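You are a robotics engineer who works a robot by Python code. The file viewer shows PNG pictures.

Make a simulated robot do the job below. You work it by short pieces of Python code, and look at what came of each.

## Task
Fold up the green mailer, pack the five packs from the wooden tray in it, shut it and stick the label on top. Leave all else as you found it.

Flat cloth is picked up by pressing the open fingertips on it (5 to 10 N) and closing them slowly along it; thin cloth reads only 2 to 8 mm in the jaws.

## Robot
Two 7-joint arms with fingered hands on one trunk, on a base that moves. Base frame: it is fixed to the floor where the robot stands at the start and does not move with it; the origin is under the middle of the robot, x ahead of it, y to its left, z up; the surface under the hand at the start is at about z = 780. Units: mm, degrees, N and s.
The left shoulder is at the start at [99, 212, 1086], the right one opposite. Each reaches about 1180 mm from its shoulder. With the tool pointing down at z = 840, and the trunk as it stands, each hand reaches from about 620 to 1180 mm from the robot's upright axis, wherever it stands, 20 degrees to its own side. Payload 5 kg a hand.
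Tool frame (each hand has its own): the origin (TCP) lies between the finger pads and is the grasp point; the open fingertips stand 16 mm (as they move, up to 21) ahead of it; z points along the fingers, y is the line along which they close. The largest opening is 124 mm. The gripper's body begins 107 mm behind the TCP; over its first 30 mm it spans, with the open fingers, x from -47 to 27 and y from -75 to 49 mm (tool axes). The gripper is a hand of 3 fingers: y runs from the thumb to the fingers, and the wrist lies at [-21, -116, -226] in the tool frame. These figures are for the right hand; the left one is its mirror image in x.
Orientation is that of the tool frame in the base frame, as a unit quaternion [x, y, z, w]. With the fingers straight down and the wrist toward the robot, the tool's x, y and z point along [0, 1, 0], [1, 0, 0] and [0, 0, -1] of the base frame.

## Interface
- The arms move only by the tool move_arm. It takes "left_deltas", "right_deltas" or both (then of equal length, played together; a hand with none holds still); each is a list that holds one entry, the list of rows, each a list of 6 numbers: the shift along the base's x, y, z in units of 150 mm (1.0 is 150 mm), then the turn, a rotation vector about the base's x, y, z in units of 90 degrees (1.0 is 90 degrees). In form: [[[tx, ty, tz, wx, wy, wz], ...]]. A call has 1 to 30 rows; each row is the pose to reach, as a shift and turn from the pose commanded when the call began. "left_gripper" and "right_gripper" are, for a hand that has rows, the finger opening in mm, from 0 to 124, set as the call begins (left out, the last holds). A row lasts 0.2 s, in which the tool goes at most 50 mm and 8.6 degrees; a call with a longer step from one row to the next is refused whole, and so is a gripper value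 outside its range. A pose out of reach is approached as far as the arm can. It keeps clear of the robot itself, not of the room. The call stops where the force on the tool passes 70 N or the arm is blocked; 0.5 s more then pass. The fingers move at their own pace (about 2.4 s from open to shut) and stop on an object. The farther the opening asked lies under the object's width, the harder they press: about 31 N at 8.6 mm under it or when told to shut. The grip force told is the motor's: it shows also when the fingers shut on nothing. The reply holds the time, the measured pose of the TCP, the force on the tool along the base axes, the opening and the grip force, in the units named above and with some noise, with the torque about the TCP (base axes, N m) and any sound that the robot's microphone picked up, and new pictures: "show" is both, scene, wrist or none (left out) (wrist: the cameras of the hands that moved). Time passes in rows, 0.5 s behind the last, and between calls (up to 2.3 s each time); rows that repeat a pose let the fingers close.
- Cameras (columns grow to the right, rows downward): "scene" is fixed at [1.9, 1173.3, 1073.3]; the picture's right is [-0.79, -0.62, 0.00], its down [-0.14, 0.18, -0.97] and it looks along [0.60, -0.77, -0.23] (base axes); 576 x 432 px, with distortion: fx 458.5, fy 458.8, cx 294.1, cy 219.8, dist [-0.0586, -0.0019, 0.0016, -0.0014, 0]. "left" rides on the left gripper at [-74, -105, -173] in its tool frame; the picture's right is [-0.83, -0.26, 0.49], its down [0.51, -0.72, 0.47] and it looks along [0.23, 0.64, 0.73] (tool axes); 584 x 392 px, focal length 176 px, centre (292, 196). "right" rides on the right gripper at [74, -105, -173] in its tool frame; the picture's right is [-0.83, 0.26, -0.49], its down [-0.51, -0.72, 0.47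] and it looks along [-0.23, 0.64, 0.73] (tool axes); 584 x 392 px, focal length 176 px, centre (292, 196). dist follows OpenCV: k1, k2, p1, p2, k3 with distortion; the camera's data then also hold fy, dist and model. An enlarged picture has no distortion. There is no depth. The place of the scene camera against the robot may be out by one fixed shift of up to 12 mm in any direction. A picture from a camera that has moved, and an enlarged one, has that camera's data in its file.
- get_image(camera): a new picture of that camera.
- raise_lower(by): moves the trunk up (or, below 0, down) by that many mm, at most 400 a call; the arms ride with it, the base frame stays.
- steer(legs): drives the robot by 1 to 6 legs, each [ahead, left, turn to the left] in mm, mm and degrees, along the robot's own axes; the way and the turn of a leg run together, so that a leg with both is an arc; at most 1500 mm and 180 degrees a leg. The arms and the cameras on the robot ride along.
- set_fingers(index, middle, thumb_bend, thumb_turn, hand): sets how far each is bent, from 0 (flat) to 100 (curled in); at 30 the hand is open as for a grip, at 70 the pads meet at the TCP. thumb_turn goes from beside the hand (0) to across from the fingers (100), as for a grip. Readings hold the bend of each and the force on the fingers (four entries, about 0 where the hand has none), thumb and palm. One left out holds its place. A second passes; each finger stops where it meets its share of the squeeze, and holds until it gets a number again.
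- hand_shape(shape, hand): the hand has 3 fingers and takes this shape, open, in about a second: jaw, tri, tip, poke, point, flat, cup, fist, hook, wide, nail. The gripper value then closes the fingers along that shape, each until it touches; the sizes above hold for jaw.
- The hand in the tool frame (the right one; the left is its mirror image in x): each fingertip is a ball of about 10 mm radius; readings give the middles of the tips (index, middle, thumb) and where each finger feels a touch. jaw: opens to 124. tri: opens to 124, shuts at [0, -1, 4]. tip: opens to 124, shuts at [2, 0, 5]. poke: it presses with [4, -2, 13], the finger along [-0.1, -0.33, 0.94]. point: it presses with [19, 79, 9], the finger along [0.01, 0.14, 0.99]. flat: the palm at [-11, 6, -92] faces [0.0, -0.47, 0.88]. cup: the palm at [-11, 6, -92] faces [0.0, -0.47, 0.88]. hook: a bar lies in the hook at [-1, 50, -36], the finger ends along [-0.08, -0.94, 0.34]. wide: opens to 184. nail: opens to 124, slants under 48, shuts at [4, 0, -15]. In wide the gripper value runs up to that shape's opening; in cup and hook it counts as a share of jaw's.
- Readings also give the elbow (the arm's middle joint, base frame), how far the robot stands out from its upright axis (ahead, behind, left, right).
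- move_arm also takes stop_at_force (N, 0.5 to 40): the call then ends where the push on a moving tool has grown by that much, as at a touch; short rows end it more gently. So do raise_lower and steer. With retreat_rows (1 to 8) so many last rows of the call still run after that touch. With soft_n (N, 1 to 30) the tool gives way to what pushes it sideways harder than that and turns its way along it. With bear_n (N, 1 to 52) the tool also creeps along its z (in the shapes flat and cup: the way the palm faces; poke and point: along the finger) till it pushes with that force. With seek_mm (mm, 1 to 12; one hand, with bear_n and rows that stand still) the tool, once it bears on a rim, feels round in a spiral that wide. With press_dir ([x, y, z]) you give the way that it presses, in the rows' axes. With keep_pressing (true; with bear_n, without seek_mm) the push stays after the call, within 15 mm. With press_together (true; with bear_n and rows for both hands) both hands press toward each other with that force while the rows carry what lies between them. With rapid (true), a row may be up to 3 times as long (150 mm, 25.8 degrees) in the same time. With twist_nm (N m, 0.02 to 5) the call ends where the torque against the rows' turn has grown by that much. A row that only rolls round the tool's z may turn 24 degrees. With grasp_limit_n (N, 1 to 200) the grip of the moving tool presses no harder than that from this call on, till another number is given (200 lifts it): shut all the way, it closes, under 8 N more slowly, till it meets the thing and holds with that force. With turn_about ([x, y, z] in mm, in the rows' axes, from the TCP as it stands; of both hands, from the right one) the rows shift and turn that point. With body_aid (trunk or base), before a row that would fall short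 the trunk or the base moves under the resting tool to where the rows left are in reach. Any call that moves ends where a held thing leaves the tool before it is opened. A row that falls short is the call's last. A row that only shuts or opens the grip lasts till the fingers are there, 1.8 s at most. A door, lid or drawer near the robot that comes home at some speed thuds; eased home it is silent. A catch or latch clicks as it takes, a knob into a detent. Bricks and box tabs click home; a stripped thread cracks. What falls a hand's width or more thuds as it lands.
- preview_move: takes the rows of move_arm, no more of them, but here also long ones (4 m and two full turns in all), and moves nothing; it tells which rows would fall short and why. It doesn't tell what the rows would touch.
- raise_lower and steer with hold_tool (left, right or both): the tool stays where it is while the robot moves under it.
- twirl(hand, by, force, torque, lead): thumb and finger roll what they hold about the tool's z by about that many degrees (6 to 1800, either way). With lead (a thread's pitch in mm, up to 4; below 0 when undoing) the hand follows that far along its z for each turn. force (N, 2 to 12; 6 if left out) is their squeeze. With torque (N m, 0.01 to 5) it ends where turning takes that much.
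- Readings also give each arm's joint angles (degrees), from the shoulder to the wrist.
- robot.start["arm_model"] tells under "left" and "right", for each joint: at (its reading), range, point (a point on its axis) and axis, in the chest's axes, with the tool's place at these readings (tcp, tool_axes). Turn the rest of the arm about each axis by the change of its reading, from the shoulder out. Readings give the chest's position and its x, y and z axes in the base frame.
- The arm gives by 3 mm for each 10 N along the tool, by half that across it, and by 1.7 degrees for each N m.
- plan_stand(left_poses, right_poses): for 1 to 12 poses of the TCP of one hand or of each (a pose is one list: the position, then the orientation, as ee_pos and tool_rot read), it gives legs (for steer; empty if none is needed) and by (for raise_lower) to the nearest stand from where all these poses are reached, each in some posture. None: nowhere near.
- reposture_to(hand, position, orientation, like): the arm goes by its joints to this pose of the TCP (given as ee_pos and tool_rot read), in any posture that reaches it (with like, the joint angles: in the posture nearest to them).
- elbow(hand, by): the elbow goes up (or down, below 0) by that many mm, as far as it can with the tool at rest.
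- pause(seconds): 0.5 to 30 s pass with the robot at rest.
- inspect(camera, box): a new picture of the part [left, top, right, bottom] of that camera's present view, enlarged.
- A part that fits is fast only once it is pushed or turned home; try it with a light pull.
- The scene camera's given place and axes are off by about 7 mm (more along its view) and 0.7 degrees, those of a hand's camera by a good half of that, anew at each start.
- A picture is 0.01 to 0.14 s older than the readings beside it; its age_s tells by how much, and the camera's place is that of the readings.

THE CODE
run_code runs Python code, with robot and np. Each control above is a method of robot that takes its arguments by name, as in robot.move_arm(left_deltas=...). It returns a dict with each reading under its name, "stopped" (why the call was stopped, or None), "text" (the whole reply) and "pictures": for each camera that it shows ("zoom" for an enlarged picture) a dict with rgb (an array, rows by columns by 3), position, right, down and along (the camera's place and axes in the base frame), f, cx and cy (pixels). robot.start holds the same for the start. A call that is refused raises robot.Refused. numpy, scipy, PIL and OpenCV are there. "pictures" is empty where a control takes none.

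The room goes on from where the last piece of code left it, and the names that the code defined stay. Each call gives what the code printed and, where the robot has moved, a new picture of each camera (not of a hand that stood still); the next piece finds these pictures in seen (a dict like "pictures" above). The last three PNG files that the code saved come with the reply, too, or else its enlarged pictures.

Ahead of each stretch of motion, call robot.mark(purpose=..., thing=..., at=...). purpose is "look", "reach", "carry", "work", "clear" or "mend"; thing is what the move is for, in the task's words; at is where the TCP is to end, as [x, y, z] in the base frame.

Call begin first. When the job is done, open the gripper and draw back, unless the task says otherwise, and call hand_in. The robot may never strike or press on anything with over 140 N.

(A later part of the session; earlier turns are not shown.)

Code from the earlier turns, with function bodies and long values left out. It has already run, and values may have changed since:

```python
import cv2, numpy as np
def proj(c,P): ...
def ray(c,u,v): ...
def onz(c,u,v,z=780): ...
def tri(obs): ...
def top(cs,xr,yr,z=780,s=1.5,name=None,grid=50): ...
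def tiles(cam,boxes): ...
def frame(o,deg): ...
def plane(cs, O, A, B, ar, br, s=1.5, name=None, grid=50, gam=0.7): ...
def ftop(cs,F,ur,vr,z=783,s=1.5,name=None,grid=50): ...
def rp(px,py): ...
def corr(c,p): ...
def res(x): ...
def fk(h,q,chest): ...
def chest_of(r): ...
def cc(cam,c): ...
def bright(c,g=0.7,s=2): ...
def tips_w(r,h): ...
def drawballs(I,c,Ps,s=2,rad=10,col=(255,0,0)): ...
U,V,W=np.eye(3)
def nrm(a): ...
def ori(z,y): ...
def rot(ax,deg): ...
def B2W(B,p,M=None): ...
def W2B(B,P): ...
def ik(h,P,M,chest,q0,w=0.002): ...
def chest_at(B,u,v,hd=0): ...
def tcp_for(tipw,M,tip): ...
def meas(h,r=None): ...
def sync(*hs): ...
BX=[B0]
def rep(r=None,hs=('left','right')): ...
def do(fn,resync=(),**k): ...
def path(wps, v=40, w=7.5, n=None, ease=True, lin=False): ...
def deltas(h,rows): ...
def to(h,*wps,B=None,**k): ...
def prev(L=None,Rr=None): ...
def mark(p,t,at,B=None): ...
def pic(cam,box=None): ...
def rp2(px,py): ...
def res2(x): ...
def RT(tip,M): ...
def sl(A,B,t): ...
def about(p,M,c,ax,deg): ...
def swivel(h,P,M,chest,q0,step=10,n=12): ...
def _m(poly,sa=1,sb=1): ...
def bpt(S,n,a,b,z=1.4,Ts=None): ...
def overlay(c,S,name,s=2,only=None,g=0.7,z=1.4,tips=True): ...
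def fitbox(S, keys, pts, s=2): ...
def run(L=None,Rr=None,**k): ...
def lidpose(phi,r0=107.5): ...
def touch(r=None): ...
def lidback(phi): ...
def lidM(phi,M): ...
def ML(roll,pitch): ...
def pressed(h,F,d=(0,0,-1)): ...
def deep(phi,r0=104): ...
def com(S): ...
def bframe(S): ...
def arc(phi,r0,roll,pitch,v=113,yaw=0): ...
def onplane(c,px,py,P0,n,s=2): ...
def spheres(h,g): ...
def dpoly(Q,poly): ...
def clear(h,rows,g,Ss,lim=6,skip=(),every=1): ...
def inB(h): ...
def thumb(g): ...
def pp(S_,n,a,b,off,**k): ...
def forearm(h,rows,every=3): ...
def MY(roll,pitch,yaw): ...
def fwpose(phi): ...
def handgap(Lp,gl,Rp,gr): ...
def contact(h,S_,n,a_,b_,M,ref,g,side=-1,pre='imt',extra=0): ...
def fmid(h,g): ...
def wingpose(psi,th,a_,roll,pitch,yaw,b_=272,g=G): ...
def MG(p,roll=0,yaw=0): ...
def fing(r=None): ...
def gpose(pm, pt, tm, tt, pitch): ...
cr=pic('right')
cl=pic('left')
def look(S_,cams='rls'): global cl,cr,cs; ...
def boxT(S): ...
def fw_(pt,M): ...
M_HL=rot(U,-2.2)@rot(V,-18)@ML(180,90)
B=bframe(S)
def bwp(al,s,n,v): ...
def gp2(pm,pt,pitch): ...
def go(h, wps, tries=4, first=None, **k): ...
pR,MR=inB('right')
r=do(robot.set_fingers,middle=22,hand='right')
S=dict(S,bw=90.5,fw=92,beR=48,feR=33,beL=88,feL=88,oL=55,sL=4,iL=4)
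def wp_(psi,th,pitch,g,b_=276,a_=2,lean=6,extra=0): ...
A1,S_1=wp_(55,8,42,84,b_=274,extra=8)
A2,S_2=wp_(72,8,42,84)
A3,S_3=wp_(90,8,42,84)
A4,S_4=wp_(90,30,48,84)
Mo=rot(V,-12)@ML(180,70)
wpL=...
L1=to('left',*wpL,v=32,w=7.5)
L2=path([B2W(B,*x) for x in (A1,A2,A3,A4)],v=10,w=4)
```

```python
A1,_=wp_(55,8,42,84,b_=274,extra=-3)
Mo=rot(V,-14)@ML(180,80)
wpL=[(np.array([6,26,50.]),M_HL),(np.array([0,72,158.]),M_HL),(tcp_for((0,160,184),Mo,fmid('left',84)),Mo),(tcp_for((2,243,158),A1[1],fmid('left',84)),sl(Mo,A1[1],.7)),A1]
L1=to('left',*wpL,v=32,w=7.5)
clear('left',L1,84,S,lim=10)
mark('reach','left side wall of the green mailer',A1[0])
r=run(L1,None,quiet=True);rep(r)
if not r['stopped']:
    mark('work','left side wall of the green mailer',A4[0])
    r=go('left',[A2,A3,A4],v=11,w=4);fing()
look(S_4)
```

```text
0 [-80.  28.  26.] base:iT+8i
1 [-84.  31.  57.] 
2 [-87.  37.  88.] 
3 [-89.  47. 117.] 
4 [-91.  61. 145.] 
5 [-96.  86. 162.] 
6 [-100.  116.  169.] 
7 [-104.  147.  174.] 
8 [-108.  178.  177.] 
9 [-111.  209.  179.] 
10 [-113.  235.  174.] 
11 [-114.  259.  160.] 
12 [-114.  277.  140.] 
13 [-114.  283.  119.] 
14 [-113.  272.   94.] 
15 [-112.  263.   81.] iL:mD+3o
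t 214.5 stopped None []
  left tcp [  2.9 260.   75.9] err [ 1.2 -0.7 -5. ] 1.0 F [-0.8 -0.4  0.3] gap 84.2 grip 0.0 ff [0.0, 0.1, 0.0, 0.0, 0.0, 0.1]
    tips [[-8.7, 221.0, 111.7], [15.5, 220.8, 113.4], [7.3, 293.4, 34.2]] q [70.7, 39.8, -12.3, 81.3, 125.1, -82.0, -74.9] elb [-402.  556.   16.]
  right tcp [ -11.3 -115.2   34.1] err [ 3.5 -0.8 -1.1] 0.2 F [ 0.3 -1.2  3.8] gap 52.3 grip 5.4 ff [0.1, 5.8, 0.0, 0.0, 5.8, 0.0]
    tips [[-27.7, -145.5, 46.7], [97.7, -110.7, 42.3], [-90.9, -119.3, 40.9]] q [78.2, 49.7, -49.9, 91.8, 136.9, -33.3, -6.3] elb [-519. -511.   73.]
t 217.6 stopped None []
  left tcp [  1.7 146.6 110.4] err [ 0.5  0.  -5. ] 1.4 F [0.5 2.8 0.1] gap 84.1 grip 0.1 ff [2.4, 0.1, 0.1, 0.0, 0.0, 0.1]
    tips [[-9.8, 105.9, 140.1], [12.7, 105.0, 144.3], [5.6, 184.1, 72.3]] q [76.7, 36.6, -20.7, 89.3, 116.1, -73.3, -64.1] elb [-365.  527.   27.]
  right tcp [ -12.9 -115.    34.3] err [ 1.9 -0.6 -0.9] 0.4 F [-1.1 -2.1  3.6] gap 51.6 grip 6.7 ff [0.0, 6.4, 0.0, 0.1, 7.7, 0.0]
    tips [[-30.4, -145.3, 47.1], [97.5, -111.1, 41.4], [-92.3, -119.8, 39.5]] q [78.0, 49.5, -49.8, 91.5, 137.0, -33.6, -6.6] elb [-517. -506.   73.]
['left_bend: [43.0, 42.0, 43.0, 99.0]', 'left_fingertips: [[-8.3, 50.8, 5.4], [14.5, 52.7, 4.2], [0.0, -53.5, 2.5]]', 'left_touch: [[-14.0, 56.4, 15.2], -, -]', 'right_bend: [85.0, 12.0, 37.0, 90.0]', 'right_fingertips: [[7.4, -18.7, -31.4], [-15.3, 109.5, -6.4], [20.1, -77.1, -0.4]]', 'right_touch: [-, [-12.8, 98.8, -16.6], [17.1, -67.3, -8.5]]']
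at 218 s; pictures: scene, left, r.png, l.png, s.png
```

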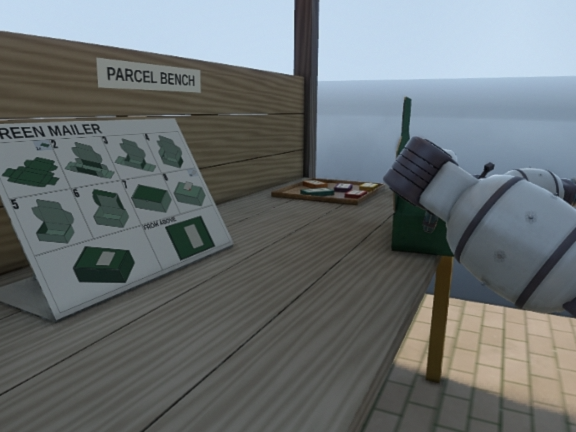

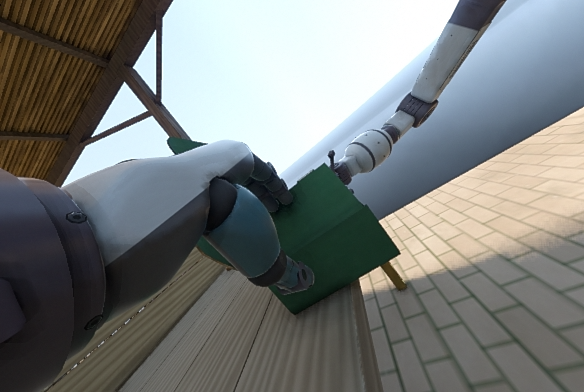

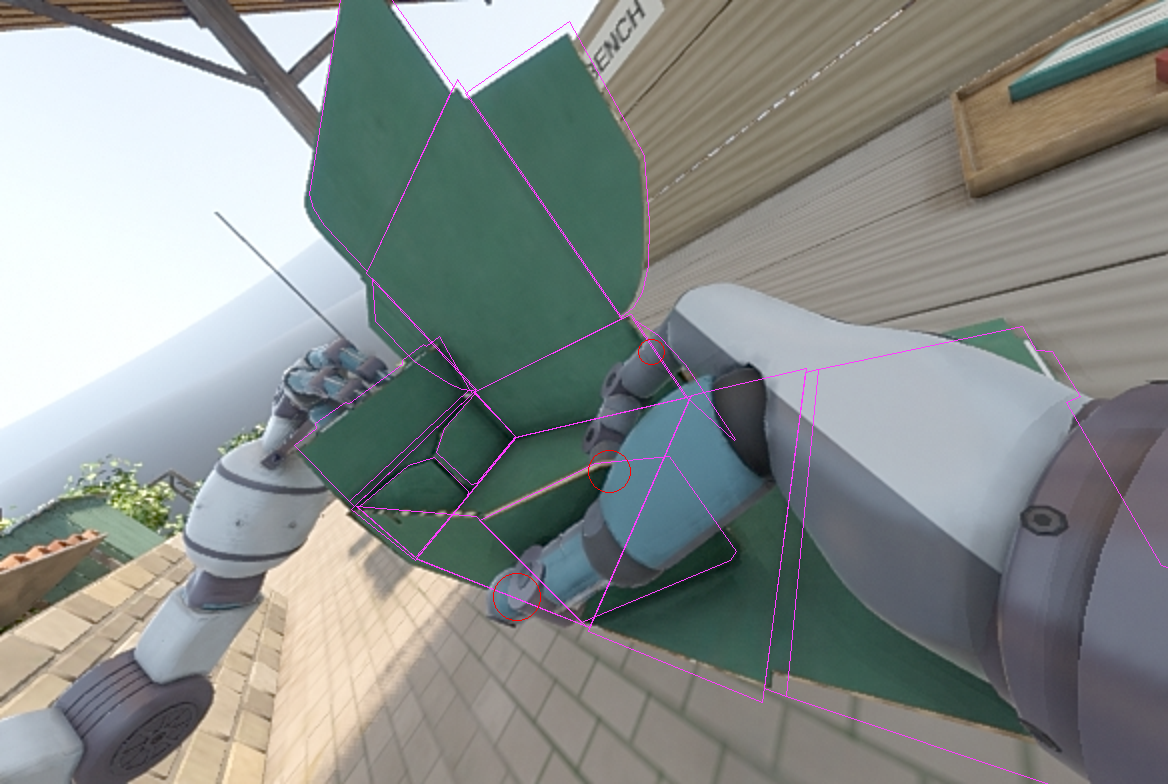

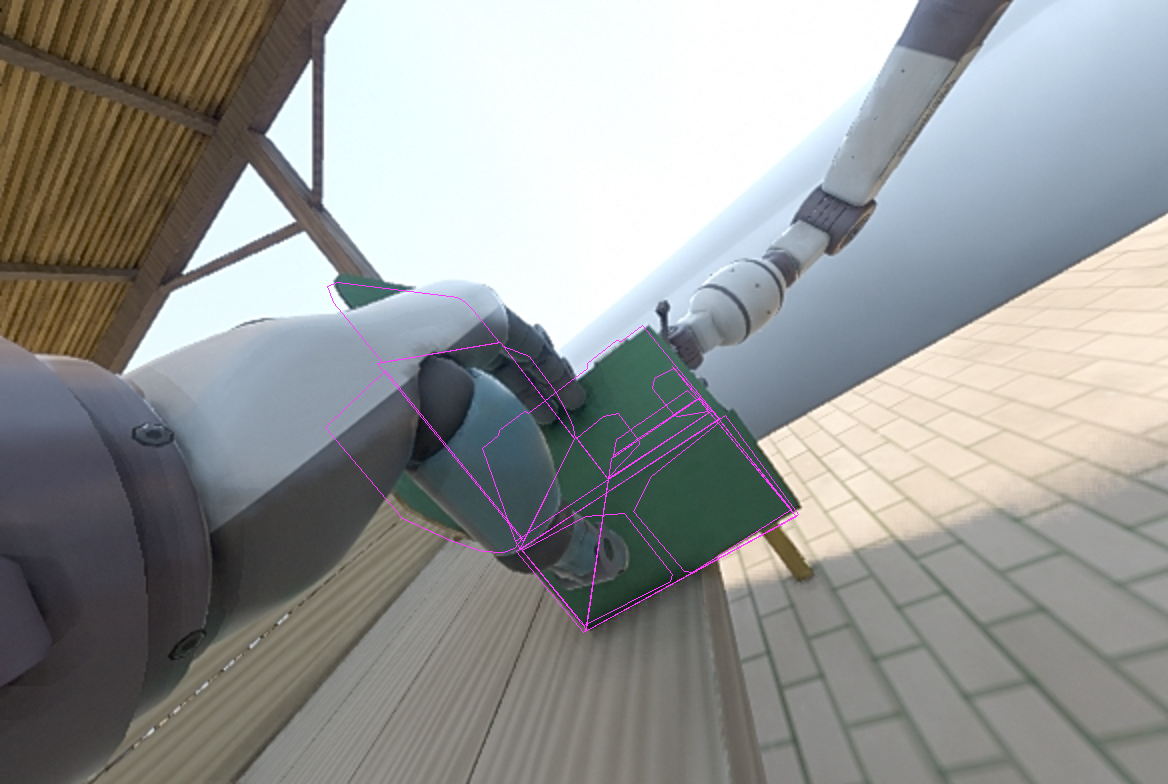

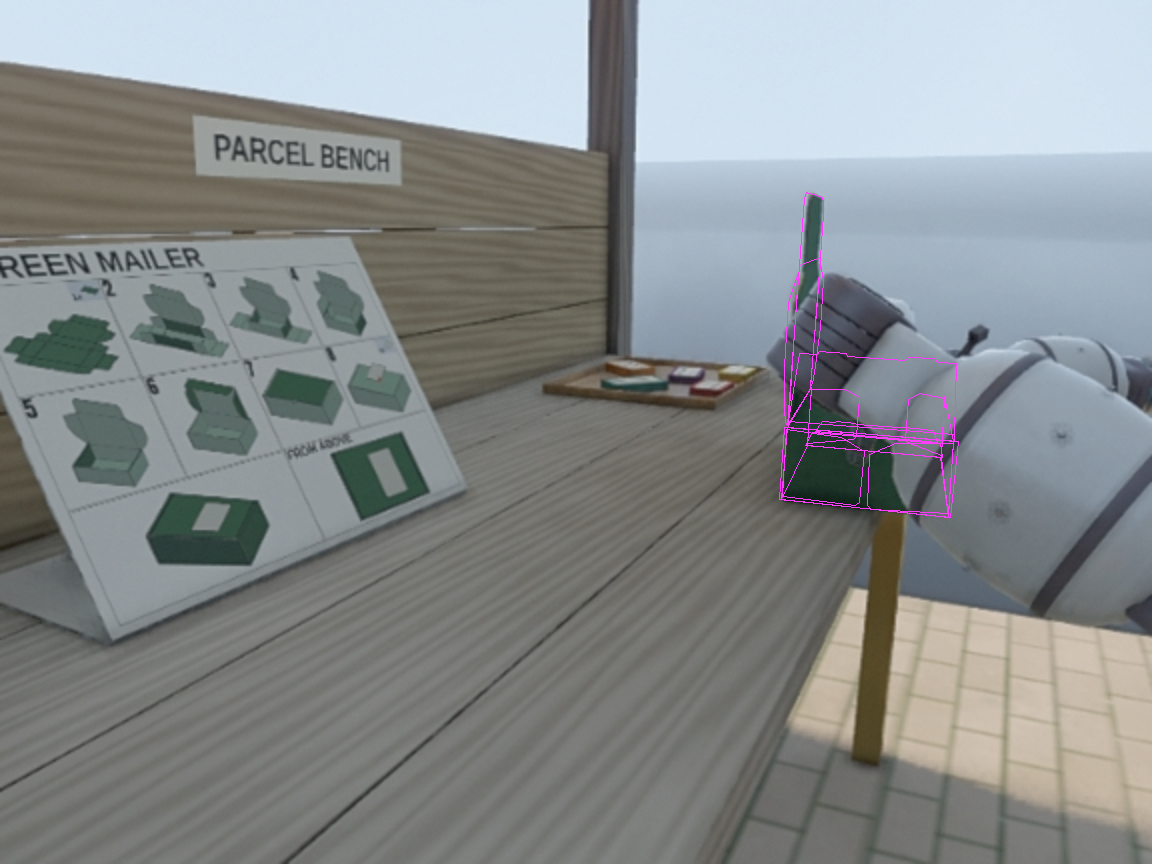

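```python
S=fitbox(S_4,['du','dv','yaw','oL','iL'],[(cl,'oL',-85.4,127.8,801,508),(cl,'oL',85.4,127.8,592,629),(cl,'iL',-78.5,288.7,650,325),(cl,'oL',-85.4,206.5,733,409),(cr,'iL',-78.5,288.7,297,452),(cr,'iL',78.5,288.7,434,346),(cr,'base',-83.7,127.8,413,563),(cr,'base',-83.7,-127.8,590,621),(cr,'oR',-85.4,-206.5,771,686)])
B=bframe(S);BX[0]=B;sync('left')
W5=[wp_(90.5,55,56,84,b_=275),wp_(90.5,80,66,84,b_=272),wp_(90.5,105,76,84,b_=269),wp_(90.5,125,84,84,b_=266)]
for (a,S_) in W5:
    print(a[0].round(),(a[0]+a[1]@fmid('left',84)).round(),(a[0]+a[1]@thumb(84)).round());clear('left',[B2W(B,*a)],84,S_,lim=14)
```

```text
{'du': np.float64(-87.0), 'dv': np.float64(2.9), 'yaw': np.float64(7.8), 'oL': np.float64(83.0), 'iL': np.float64(26.7)} res mm [ 2.4  0.4 -2.8  3.3  0.3  1.2  2.2  3.2 -3.8  0.3  3.2 -2.5  0.5  1.1  3.4  1.3  1.   0.6]
[  1. 126. 106.] [  2.  80. 131.] [  4. 167.  74.]
0 [-103.  128.  106.] iL:iT+0o
[ -0. 116.  90.] [  2.  67. 107.] [  2. 163.  67.]
0 [-103.  118.   90.] iL:iT+0o
[ -1. 116.  73.] [ 2. 65. 81.] [  0. 166.  58.]
0 [-104.  118.   73.] iL:iT+0o
[ -2. 123.  62.] [ 2. 71. 63.] [ -1. 174.  53.]
0 [-106.  125.   62.] iL:iT-0o
at 218 s; pictures: none, as the robot has not moved
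```

```python
mark('work','left inner wall of the green mailer',W5[-1][0][0])
r=go('left',[w[0] for w in W5],v=8,w=3.5,stop_at_force=14);fing()
look(W5[-1][1])
```

```text
t 221.0 stopped None []
  left tcp [ -2.1 120.3  62.8] err [-0.1 -2.7  1. ] 0.5 F [ 0.1 -2.   1. ] gap 84.6 grip 0.1 ff [2.5, 0.3, 0.0, 0.0, 0.0, 0.0]
    tips [[-10.2, 66.3, 62.5], [13.9, 68.4, 65.8], [-1.1, 173.2, 54.8]] q [90.6, 39.5, -40.9, 97.6, 87.7, -78.7, -41.3] elb [-299.  539.  102.]
  right tcp [ -15.2 -113.9   34. ] err [ 1.7 -0.  -1.2] 0.4 F [-0.8 -0.4  3.5] gap 51.6 grip 7.3 ff [0.0, 6.9, 0.0, 0.0, 7.7, 0.0]
    tips [[-33.6, -143.7, 46.8], [95.3, -113.2, 41.1], [-94.7, -116.4, 39.2]] q [78.2, 49.6, -49.9, 91.7, 136.9, -33.5, -6.4] elb [-531. -491.   73.]
['left_bend: [42.0, 42.0, 43.0, 99.0]', 'left_fingertips: [[-8.0, 53.7, 5.0], [16.3, 51.7, 4.3], [0.0, -53.5, 2.5]]', 'left_touch: [[-8.5, 48.0, 11.6], -, -]', 'right_bend: [85.0, 12.0, 37.0, 90.0]', 'right_fingertips: [[7.4, -18.7, -31.4], [-15.3, 109.5, -6.4], [20.1, -77.1, -0.4]]', 'right_touch: [-, [-13.1, 99.2, -16.7], [17.8, -67.0, -8.9]]']
at 221 s; pictures: scene, left, r.png, l.png, s.png
```

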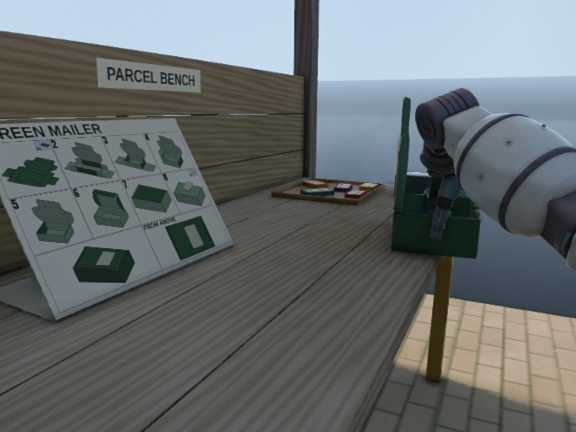

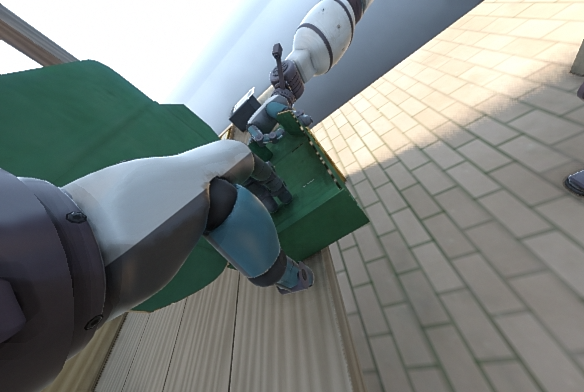

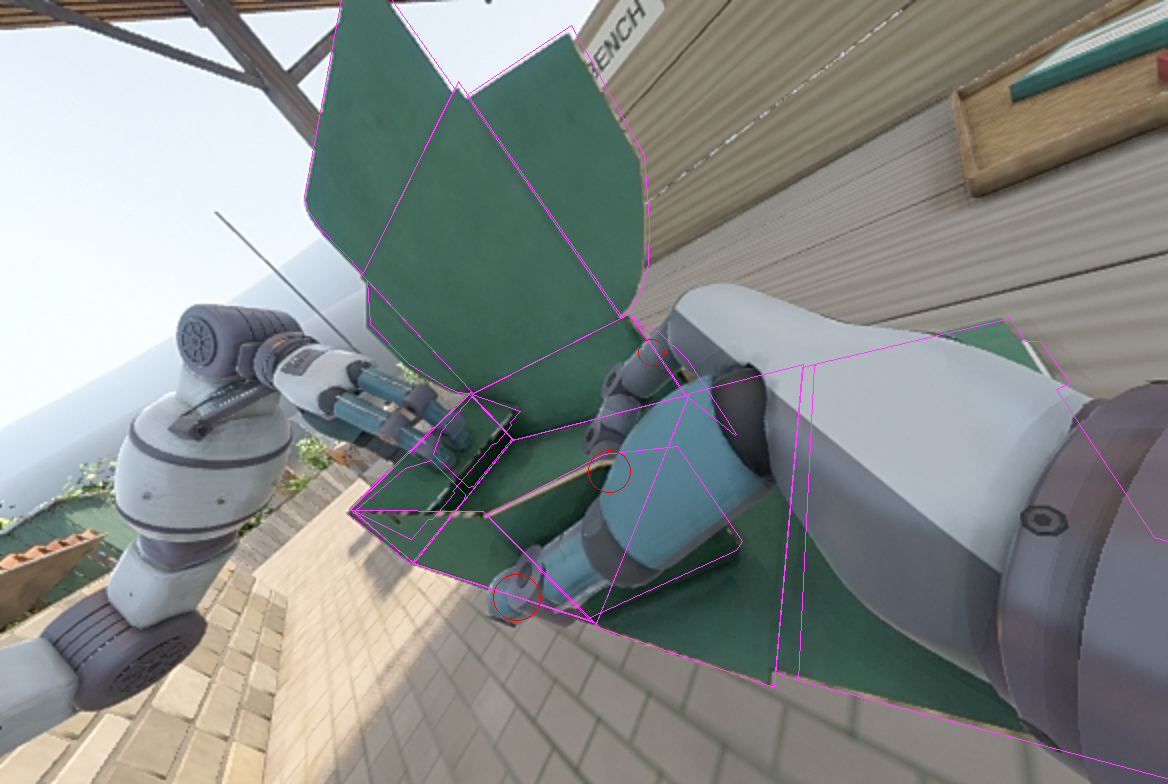

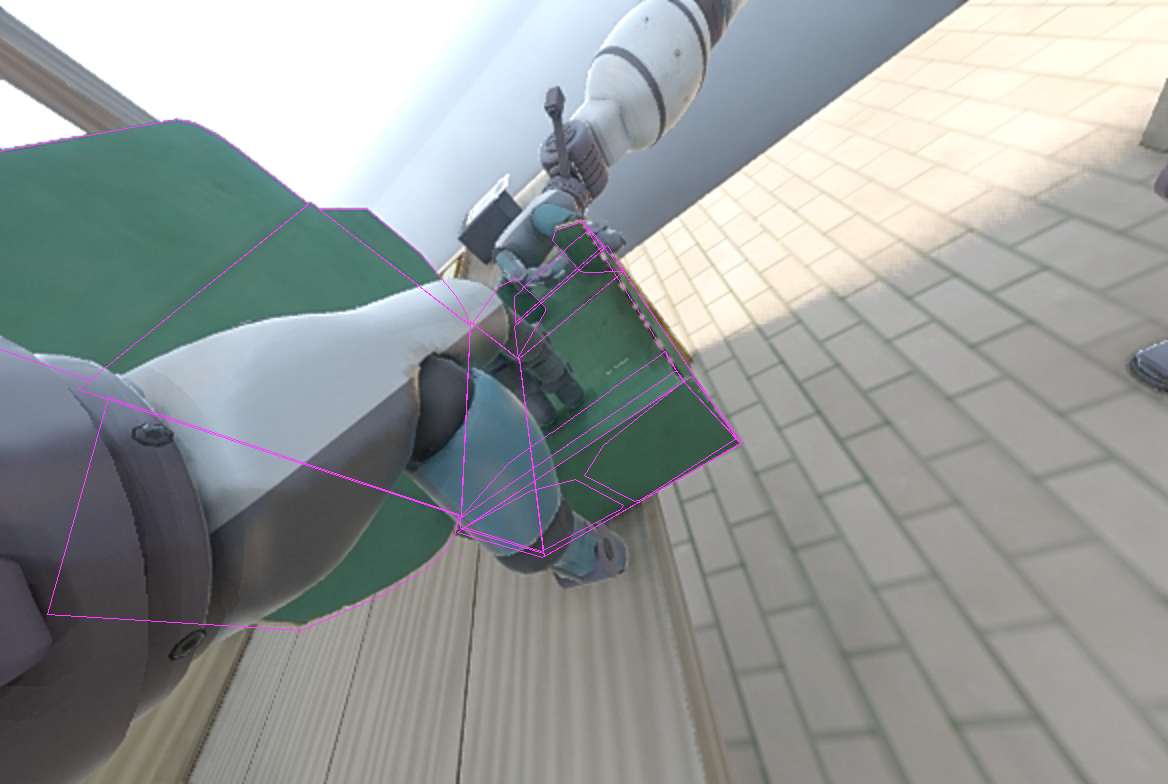

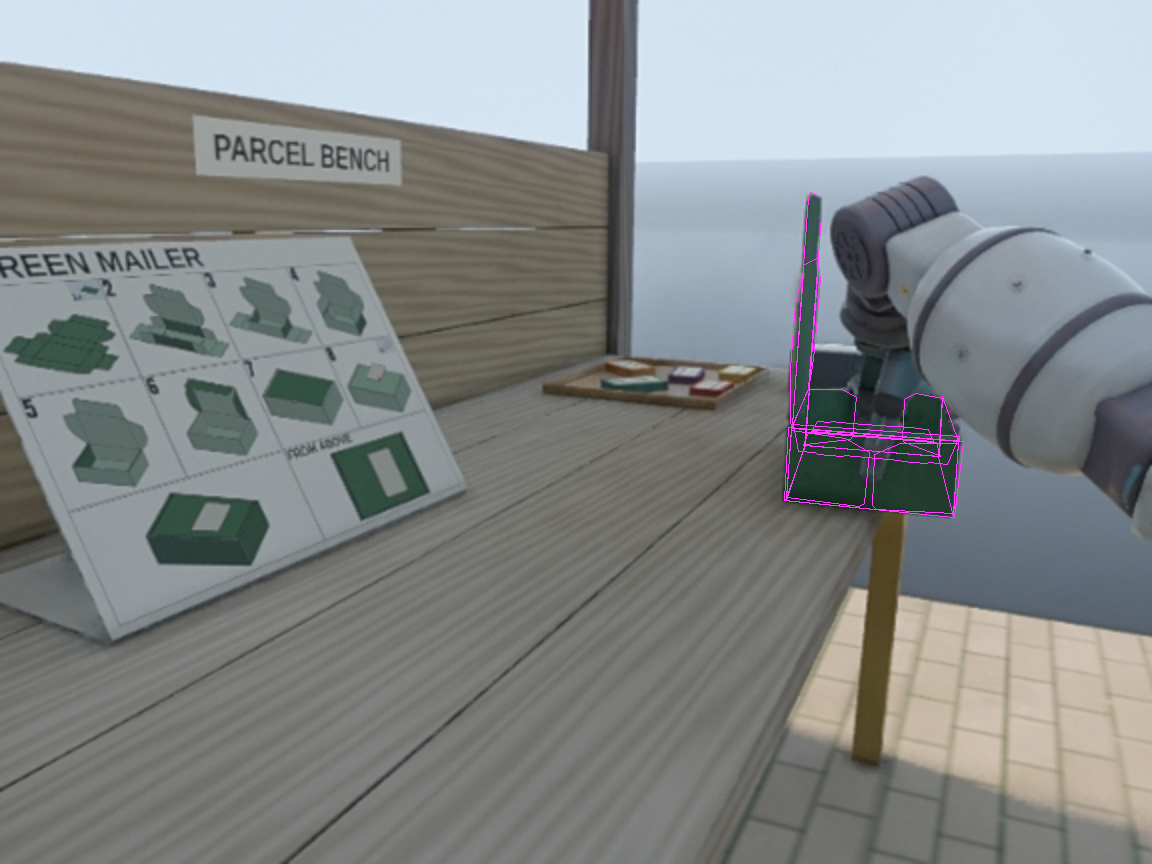

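```python
Mp=rot(V,-6)@ML(180,88)
L=to('left',(np.array([-1,111,52.]),Mp),n=4);L+= [L[-1]]*3
mark('work','left inner wall of the green mailer',(-1,111,52))
r=run(L,None,lg=42);fing()
look(dict(S,oL=90,sL=72,iL=72))
```

```text
t 222.9 stopped None []
  left tcp [ -1.9 109.9  53.4] err [-0.9 -1.1  1.4] 0.4 F [ 0.6 -2.6  1.3] gap 64.4 grip 4.3 ff [1.2, 0.8, 0.0, 0.0, 0.1, 0.1]
    tips [[-9.1, 61.6, 49.1], [13.8, 63.4, 52.1], [-3.0, 143.9, 47.5]] q [92.3, 37.8, -43.7, 97.1, 84.2, -80.4, -39.0] elb [-288.  528.  104.]
  right tcp [ -13.5 -113.    33.9] err [ 3.5  0.9 -1.3] 0.2 F [-0.1  0.3  3.3] gap 51.5 grip 7.2 ff [0.0, 6.7, 0.1, 0.0, 7.4, 0.0]
    tips [[-31.9, -142.8, 46.7], [97.1, -112.7, 40.7], [-92.9, -115.3, 39.3]] q [78.2, 49.6, -49.9, 91.7, 136.9, -33.5, -6.4] elb [-531. -491.   73.]
['left_bend: [45.0, 46.0, 52.0, 100.0]', 'left_fingertips: [[-7.6, 48.2, 5.0], [15.5, 46.4, 4.5], [-1.7, -34.2, 4.7]]', 'left_touch: [[-8.6, 43.5, 13.0], [10.3, 45.3, 16.0], -]', 'right_bend: [85.0, 12.0, 37.0, 90.0]', 'right_fingertips: [[7.4, -18.7, -31.4], [-15.3, 109.5, -6.4], [20.1, -77.1, -0.4]]', 'right_touch: [-, [-13.0, 98.8, -17.1], [17.8, -66.7, -8.2]]']
at 223 s; pictures: scene, left, r.png, l.png, s.png
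```

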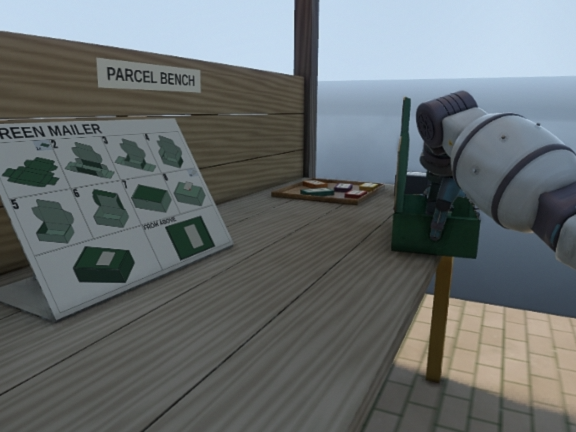

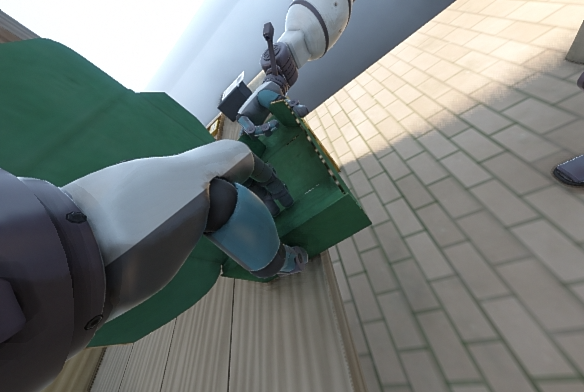

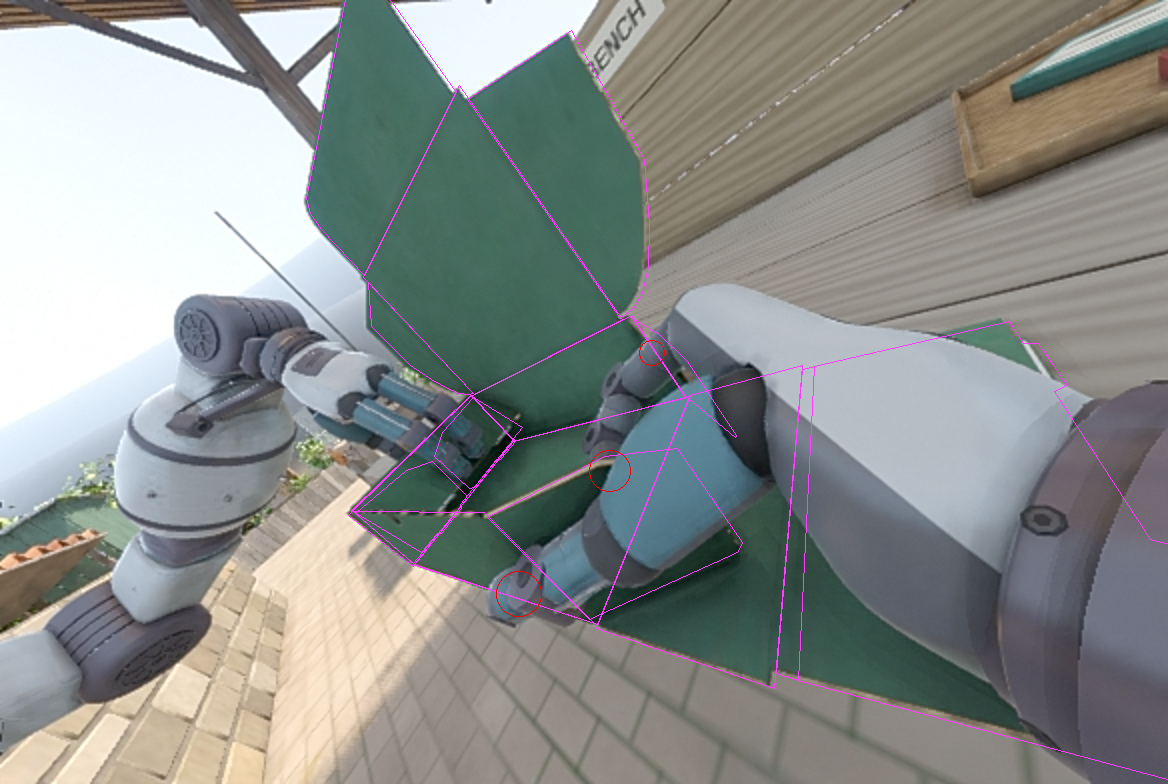

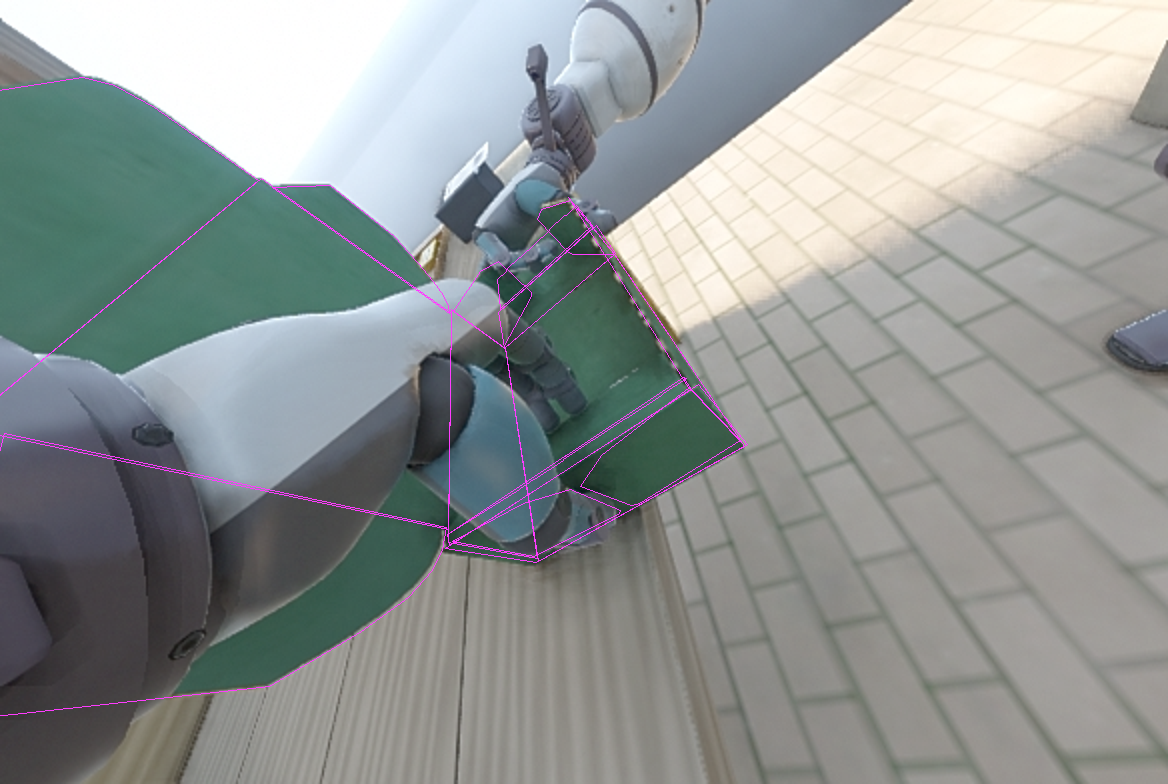

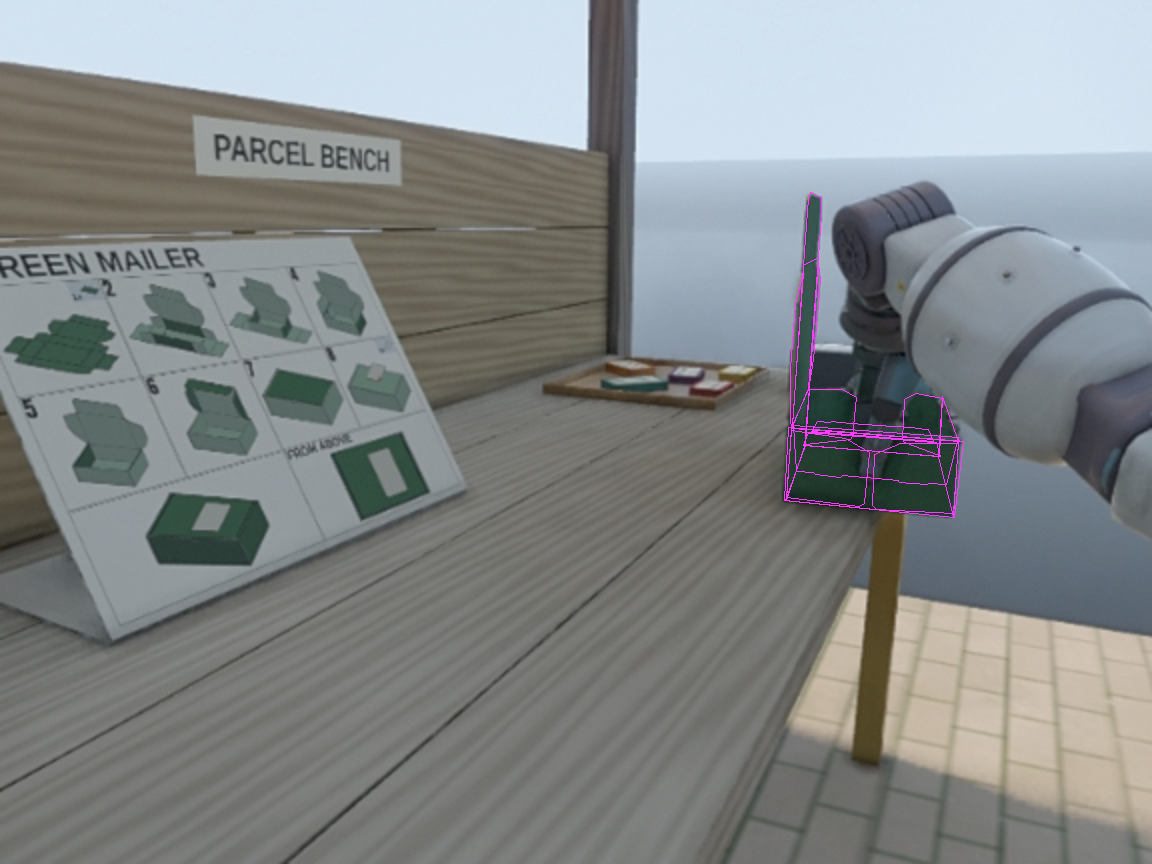

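```python
L=to('left',(np.array([-1,118,42.]),Mp),n=12)
mark('work','left inner wall of the green mailer',(-1,124,42))
r=run(L,None,lg=0,grasp_limit_n=20,soft_n=3);fing()
look(dict(S,oL=90,sL=82,iL=82),'rl')
```

```text
t 226.1 stopped None []
  left tcp [ -0.9 117.5  41.9] err [0. 0. 0.] 0.0 F [ 0.3 -0.4  0.6] gap 45.8 grip 5.2 ff [1.5, 0.7, 0.0, 0.1, 1.1, 0.0]
    tips [[-8.5, 80.5, 37.1], [14.4, 81.9, 40.0], [-1.0, 141.0, 38.3]] q [91.3, 38.5, -43.5, 97.2, 84.2, -79.9, -40.0] elb [-294.  533.  100.]
  right tcp [ -13.4 -112.8   33.9] err [ 3.6  1.1 -1.3] 0.2 F [-0.8 -0.   3.3] gap 51.5 grip 7.1 ff [0.1, 6.5, 0.0, 0.0, 7.3, 0.1]
    tips [[-31.8, -142.6, 46.7], [97.1, -112.5, 40.7], [-92.9, -115.1, 39.3]] q [78.2, 49.6, -49.9, 91.7, 136.9, -33.5, -6.4] elb [-531. -491.   73.]
['left_bend: [52.0, 53.0, 60.0, 100.0]', 'left_fingertips: [[-8.1, 36.9, 5.1], [15.0, 35.5, 4.7], [-0.5, -23.6, 2.8]]', 'left_touch: [[-8.4, 30.6, 9.2], [14.4, 28.3, 8.9], [-0.7, -13.2, 3.3]]', 'right_bend: [85.0, 12.0, 37.0, 90.0]', 'right_fingertips: [[7.4, -18.7, -31.4], [-15.3, 109.5, -6.4], [20.1, -77.1, -0.4]]', 'right_touch: [-, [-13.0, 99.6, -16.6], [17.9, -67.1, -8.6]]']
at 226 s; pictures: scene, left, r.png, l.png
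```

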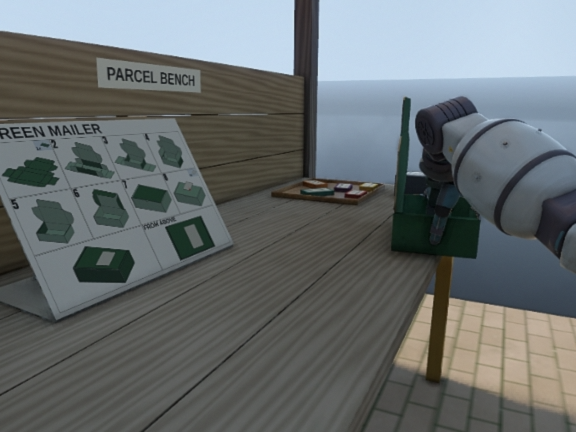

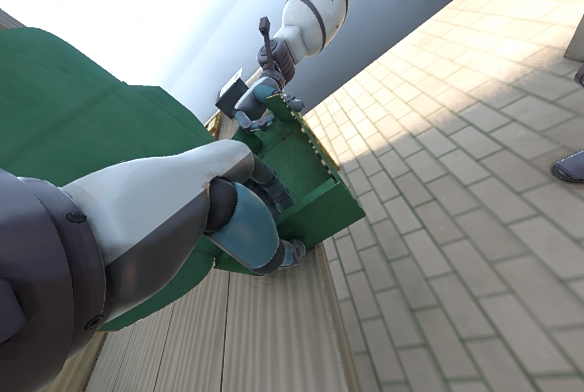

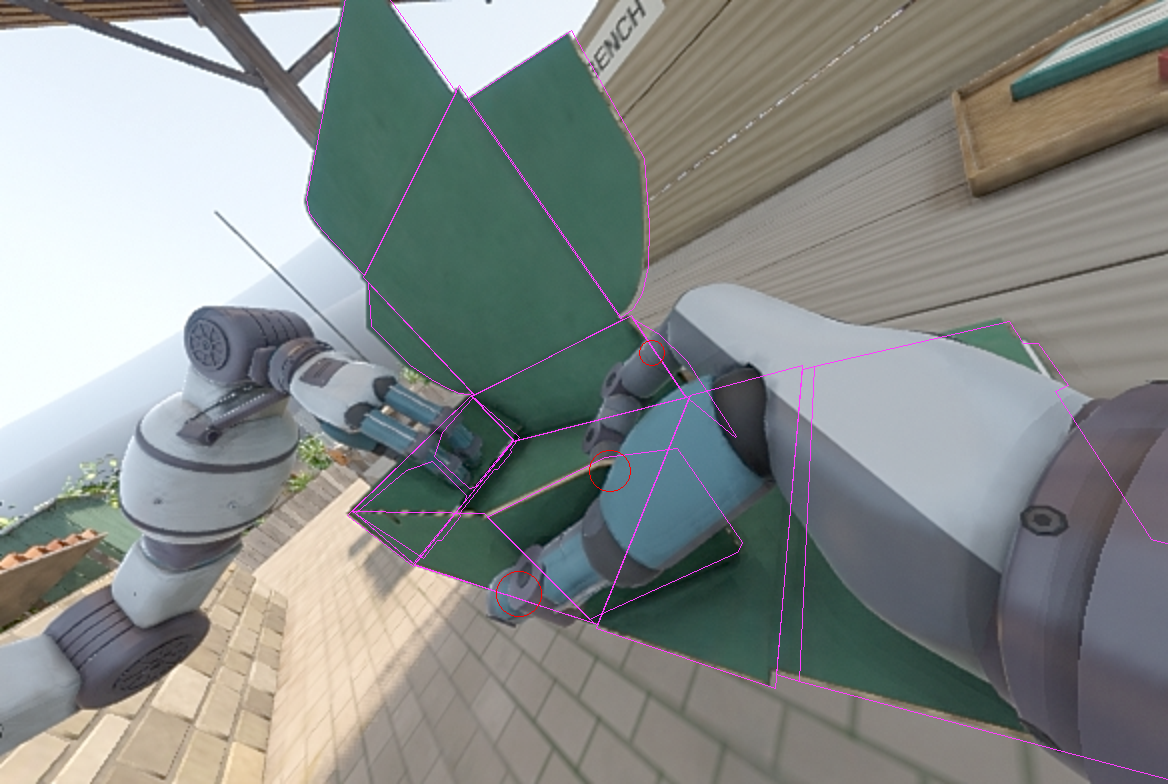

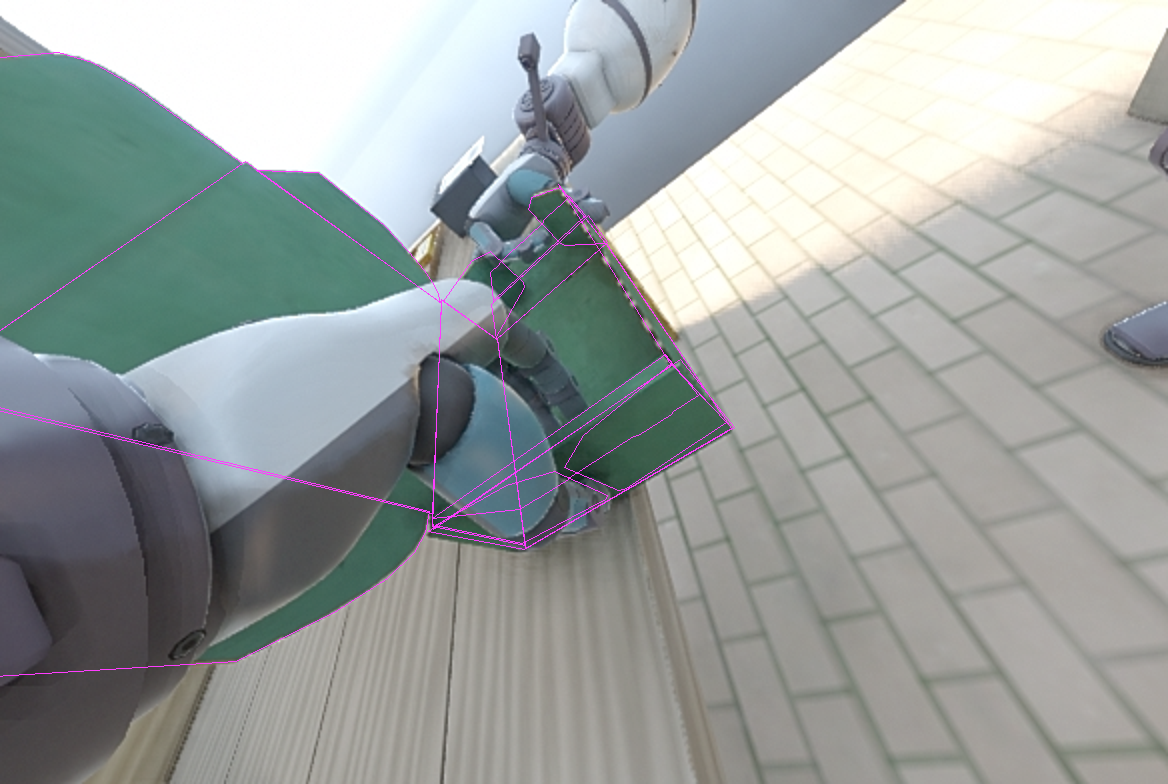

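```python
L=to('left',(np.array([-1,130,41.]),Mp),n=24,ease=False)
r=run(L,None,soft_n=3);fing();print(r['text'][:600])
look(dict(S,oL=90,sL=90,iL=90),'rl')
```

```text
t 228.8 stopped stopped in row 11 (left hand): the held thing left the tool; the commanded pose is now the measured one []
  left tcp [ -1.6 121.6  42.9] err [0. 0. 0.] 0.0 F [ 0.1 -2.8  0.4] gap 44.1 grip 4.9 ff [1.5, 0.4, 0.0, 0.0, 0.0, 0.0]
    tips [[-8.9, 85.4, 37.9], [13.6, 86.6, 40.9], [-2.1, 143.2, 39.9]] q [91.1, 38.8, -43.3, 97.3, 84.4, -79.9, -40.3] elb [-295.  539.  100.]
  right tcp [ -14.5 -112.6   34.6] err [ 2.5  1.3 -0.6] 0.4 F [0.1 1.  1.9] gap 51.4 grip 6.3 ff [0.0, 6.5, 0.0, 0.0, 6.6, 0.1]
    tips [[-32.9, -142.3, 47.4], [96.0, -112.1, 41.9], [-94.0, -115.0, 39.7]] q [78.2, 49.6, -49.9, 91.8, 136.8, -33.3, -6.4] elb [-531. -491.   73.]
['left_bend: [53.0, 54.0, 60.0, 100.0]', 'left_fingertips: [[-7.9, 36.0, 5.3], [14.8, 34.8, 4.7], [-0.9, -21.7, 2.2]]', 'left_touch: [[-9.0, 29.1, 8.6], [14.7, 27.1, 9.1], -]', 'right_bend: [85.0, 12.0, 37.0, 90.0]', 'right_fingertips: [[7.4, -18.7, -31.4], [-15.3, 109.5, -6.4], [20.1, -77.1, -0.4]]', 'right_touch: [-, [-13.9, 98.6, -16.7], [17.2, -67.8, -9.1]]']
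time_s: 228.8
left_ee_pos: [337.3, 293.7, 823.4]
left_tool_rot: [0.981, 0.184, 0.057, 0.005]
left_force: [1.1, -2.6, 0.4]
left_wrist_torque: [0.02, -0.02, -0.02]
left_finger_gap: 44.1
left_finger_force: 4.9
left_shape: jaw
left_bend: [53.0, 54.0, 60.0, 100.0]
left_finger forces: [1.5, 0.4, 0.0, 0.0, 0.0, 0.0]
left_fingertips: [[-7.9, 36.0, 5.3], [14.8, 34.8, 4.7], [-0.9, -21.7, 2.2]]
left_touch: [[-9.0, 29.1, 8.6], [14.7, 27.1, 9.1], -]
left_joint angles: [91.1, 38.8, -43.3, 97.3, 84.4, -79.9, -40.3]
left_elbow: [-88.2, 575.9, 880.5]
right_ee_pos: [410.4, 70.9, 815.1]
right_tool_rot: [0.373, 0
at 229 s; pictures: scene, left, r.png, l.png
```

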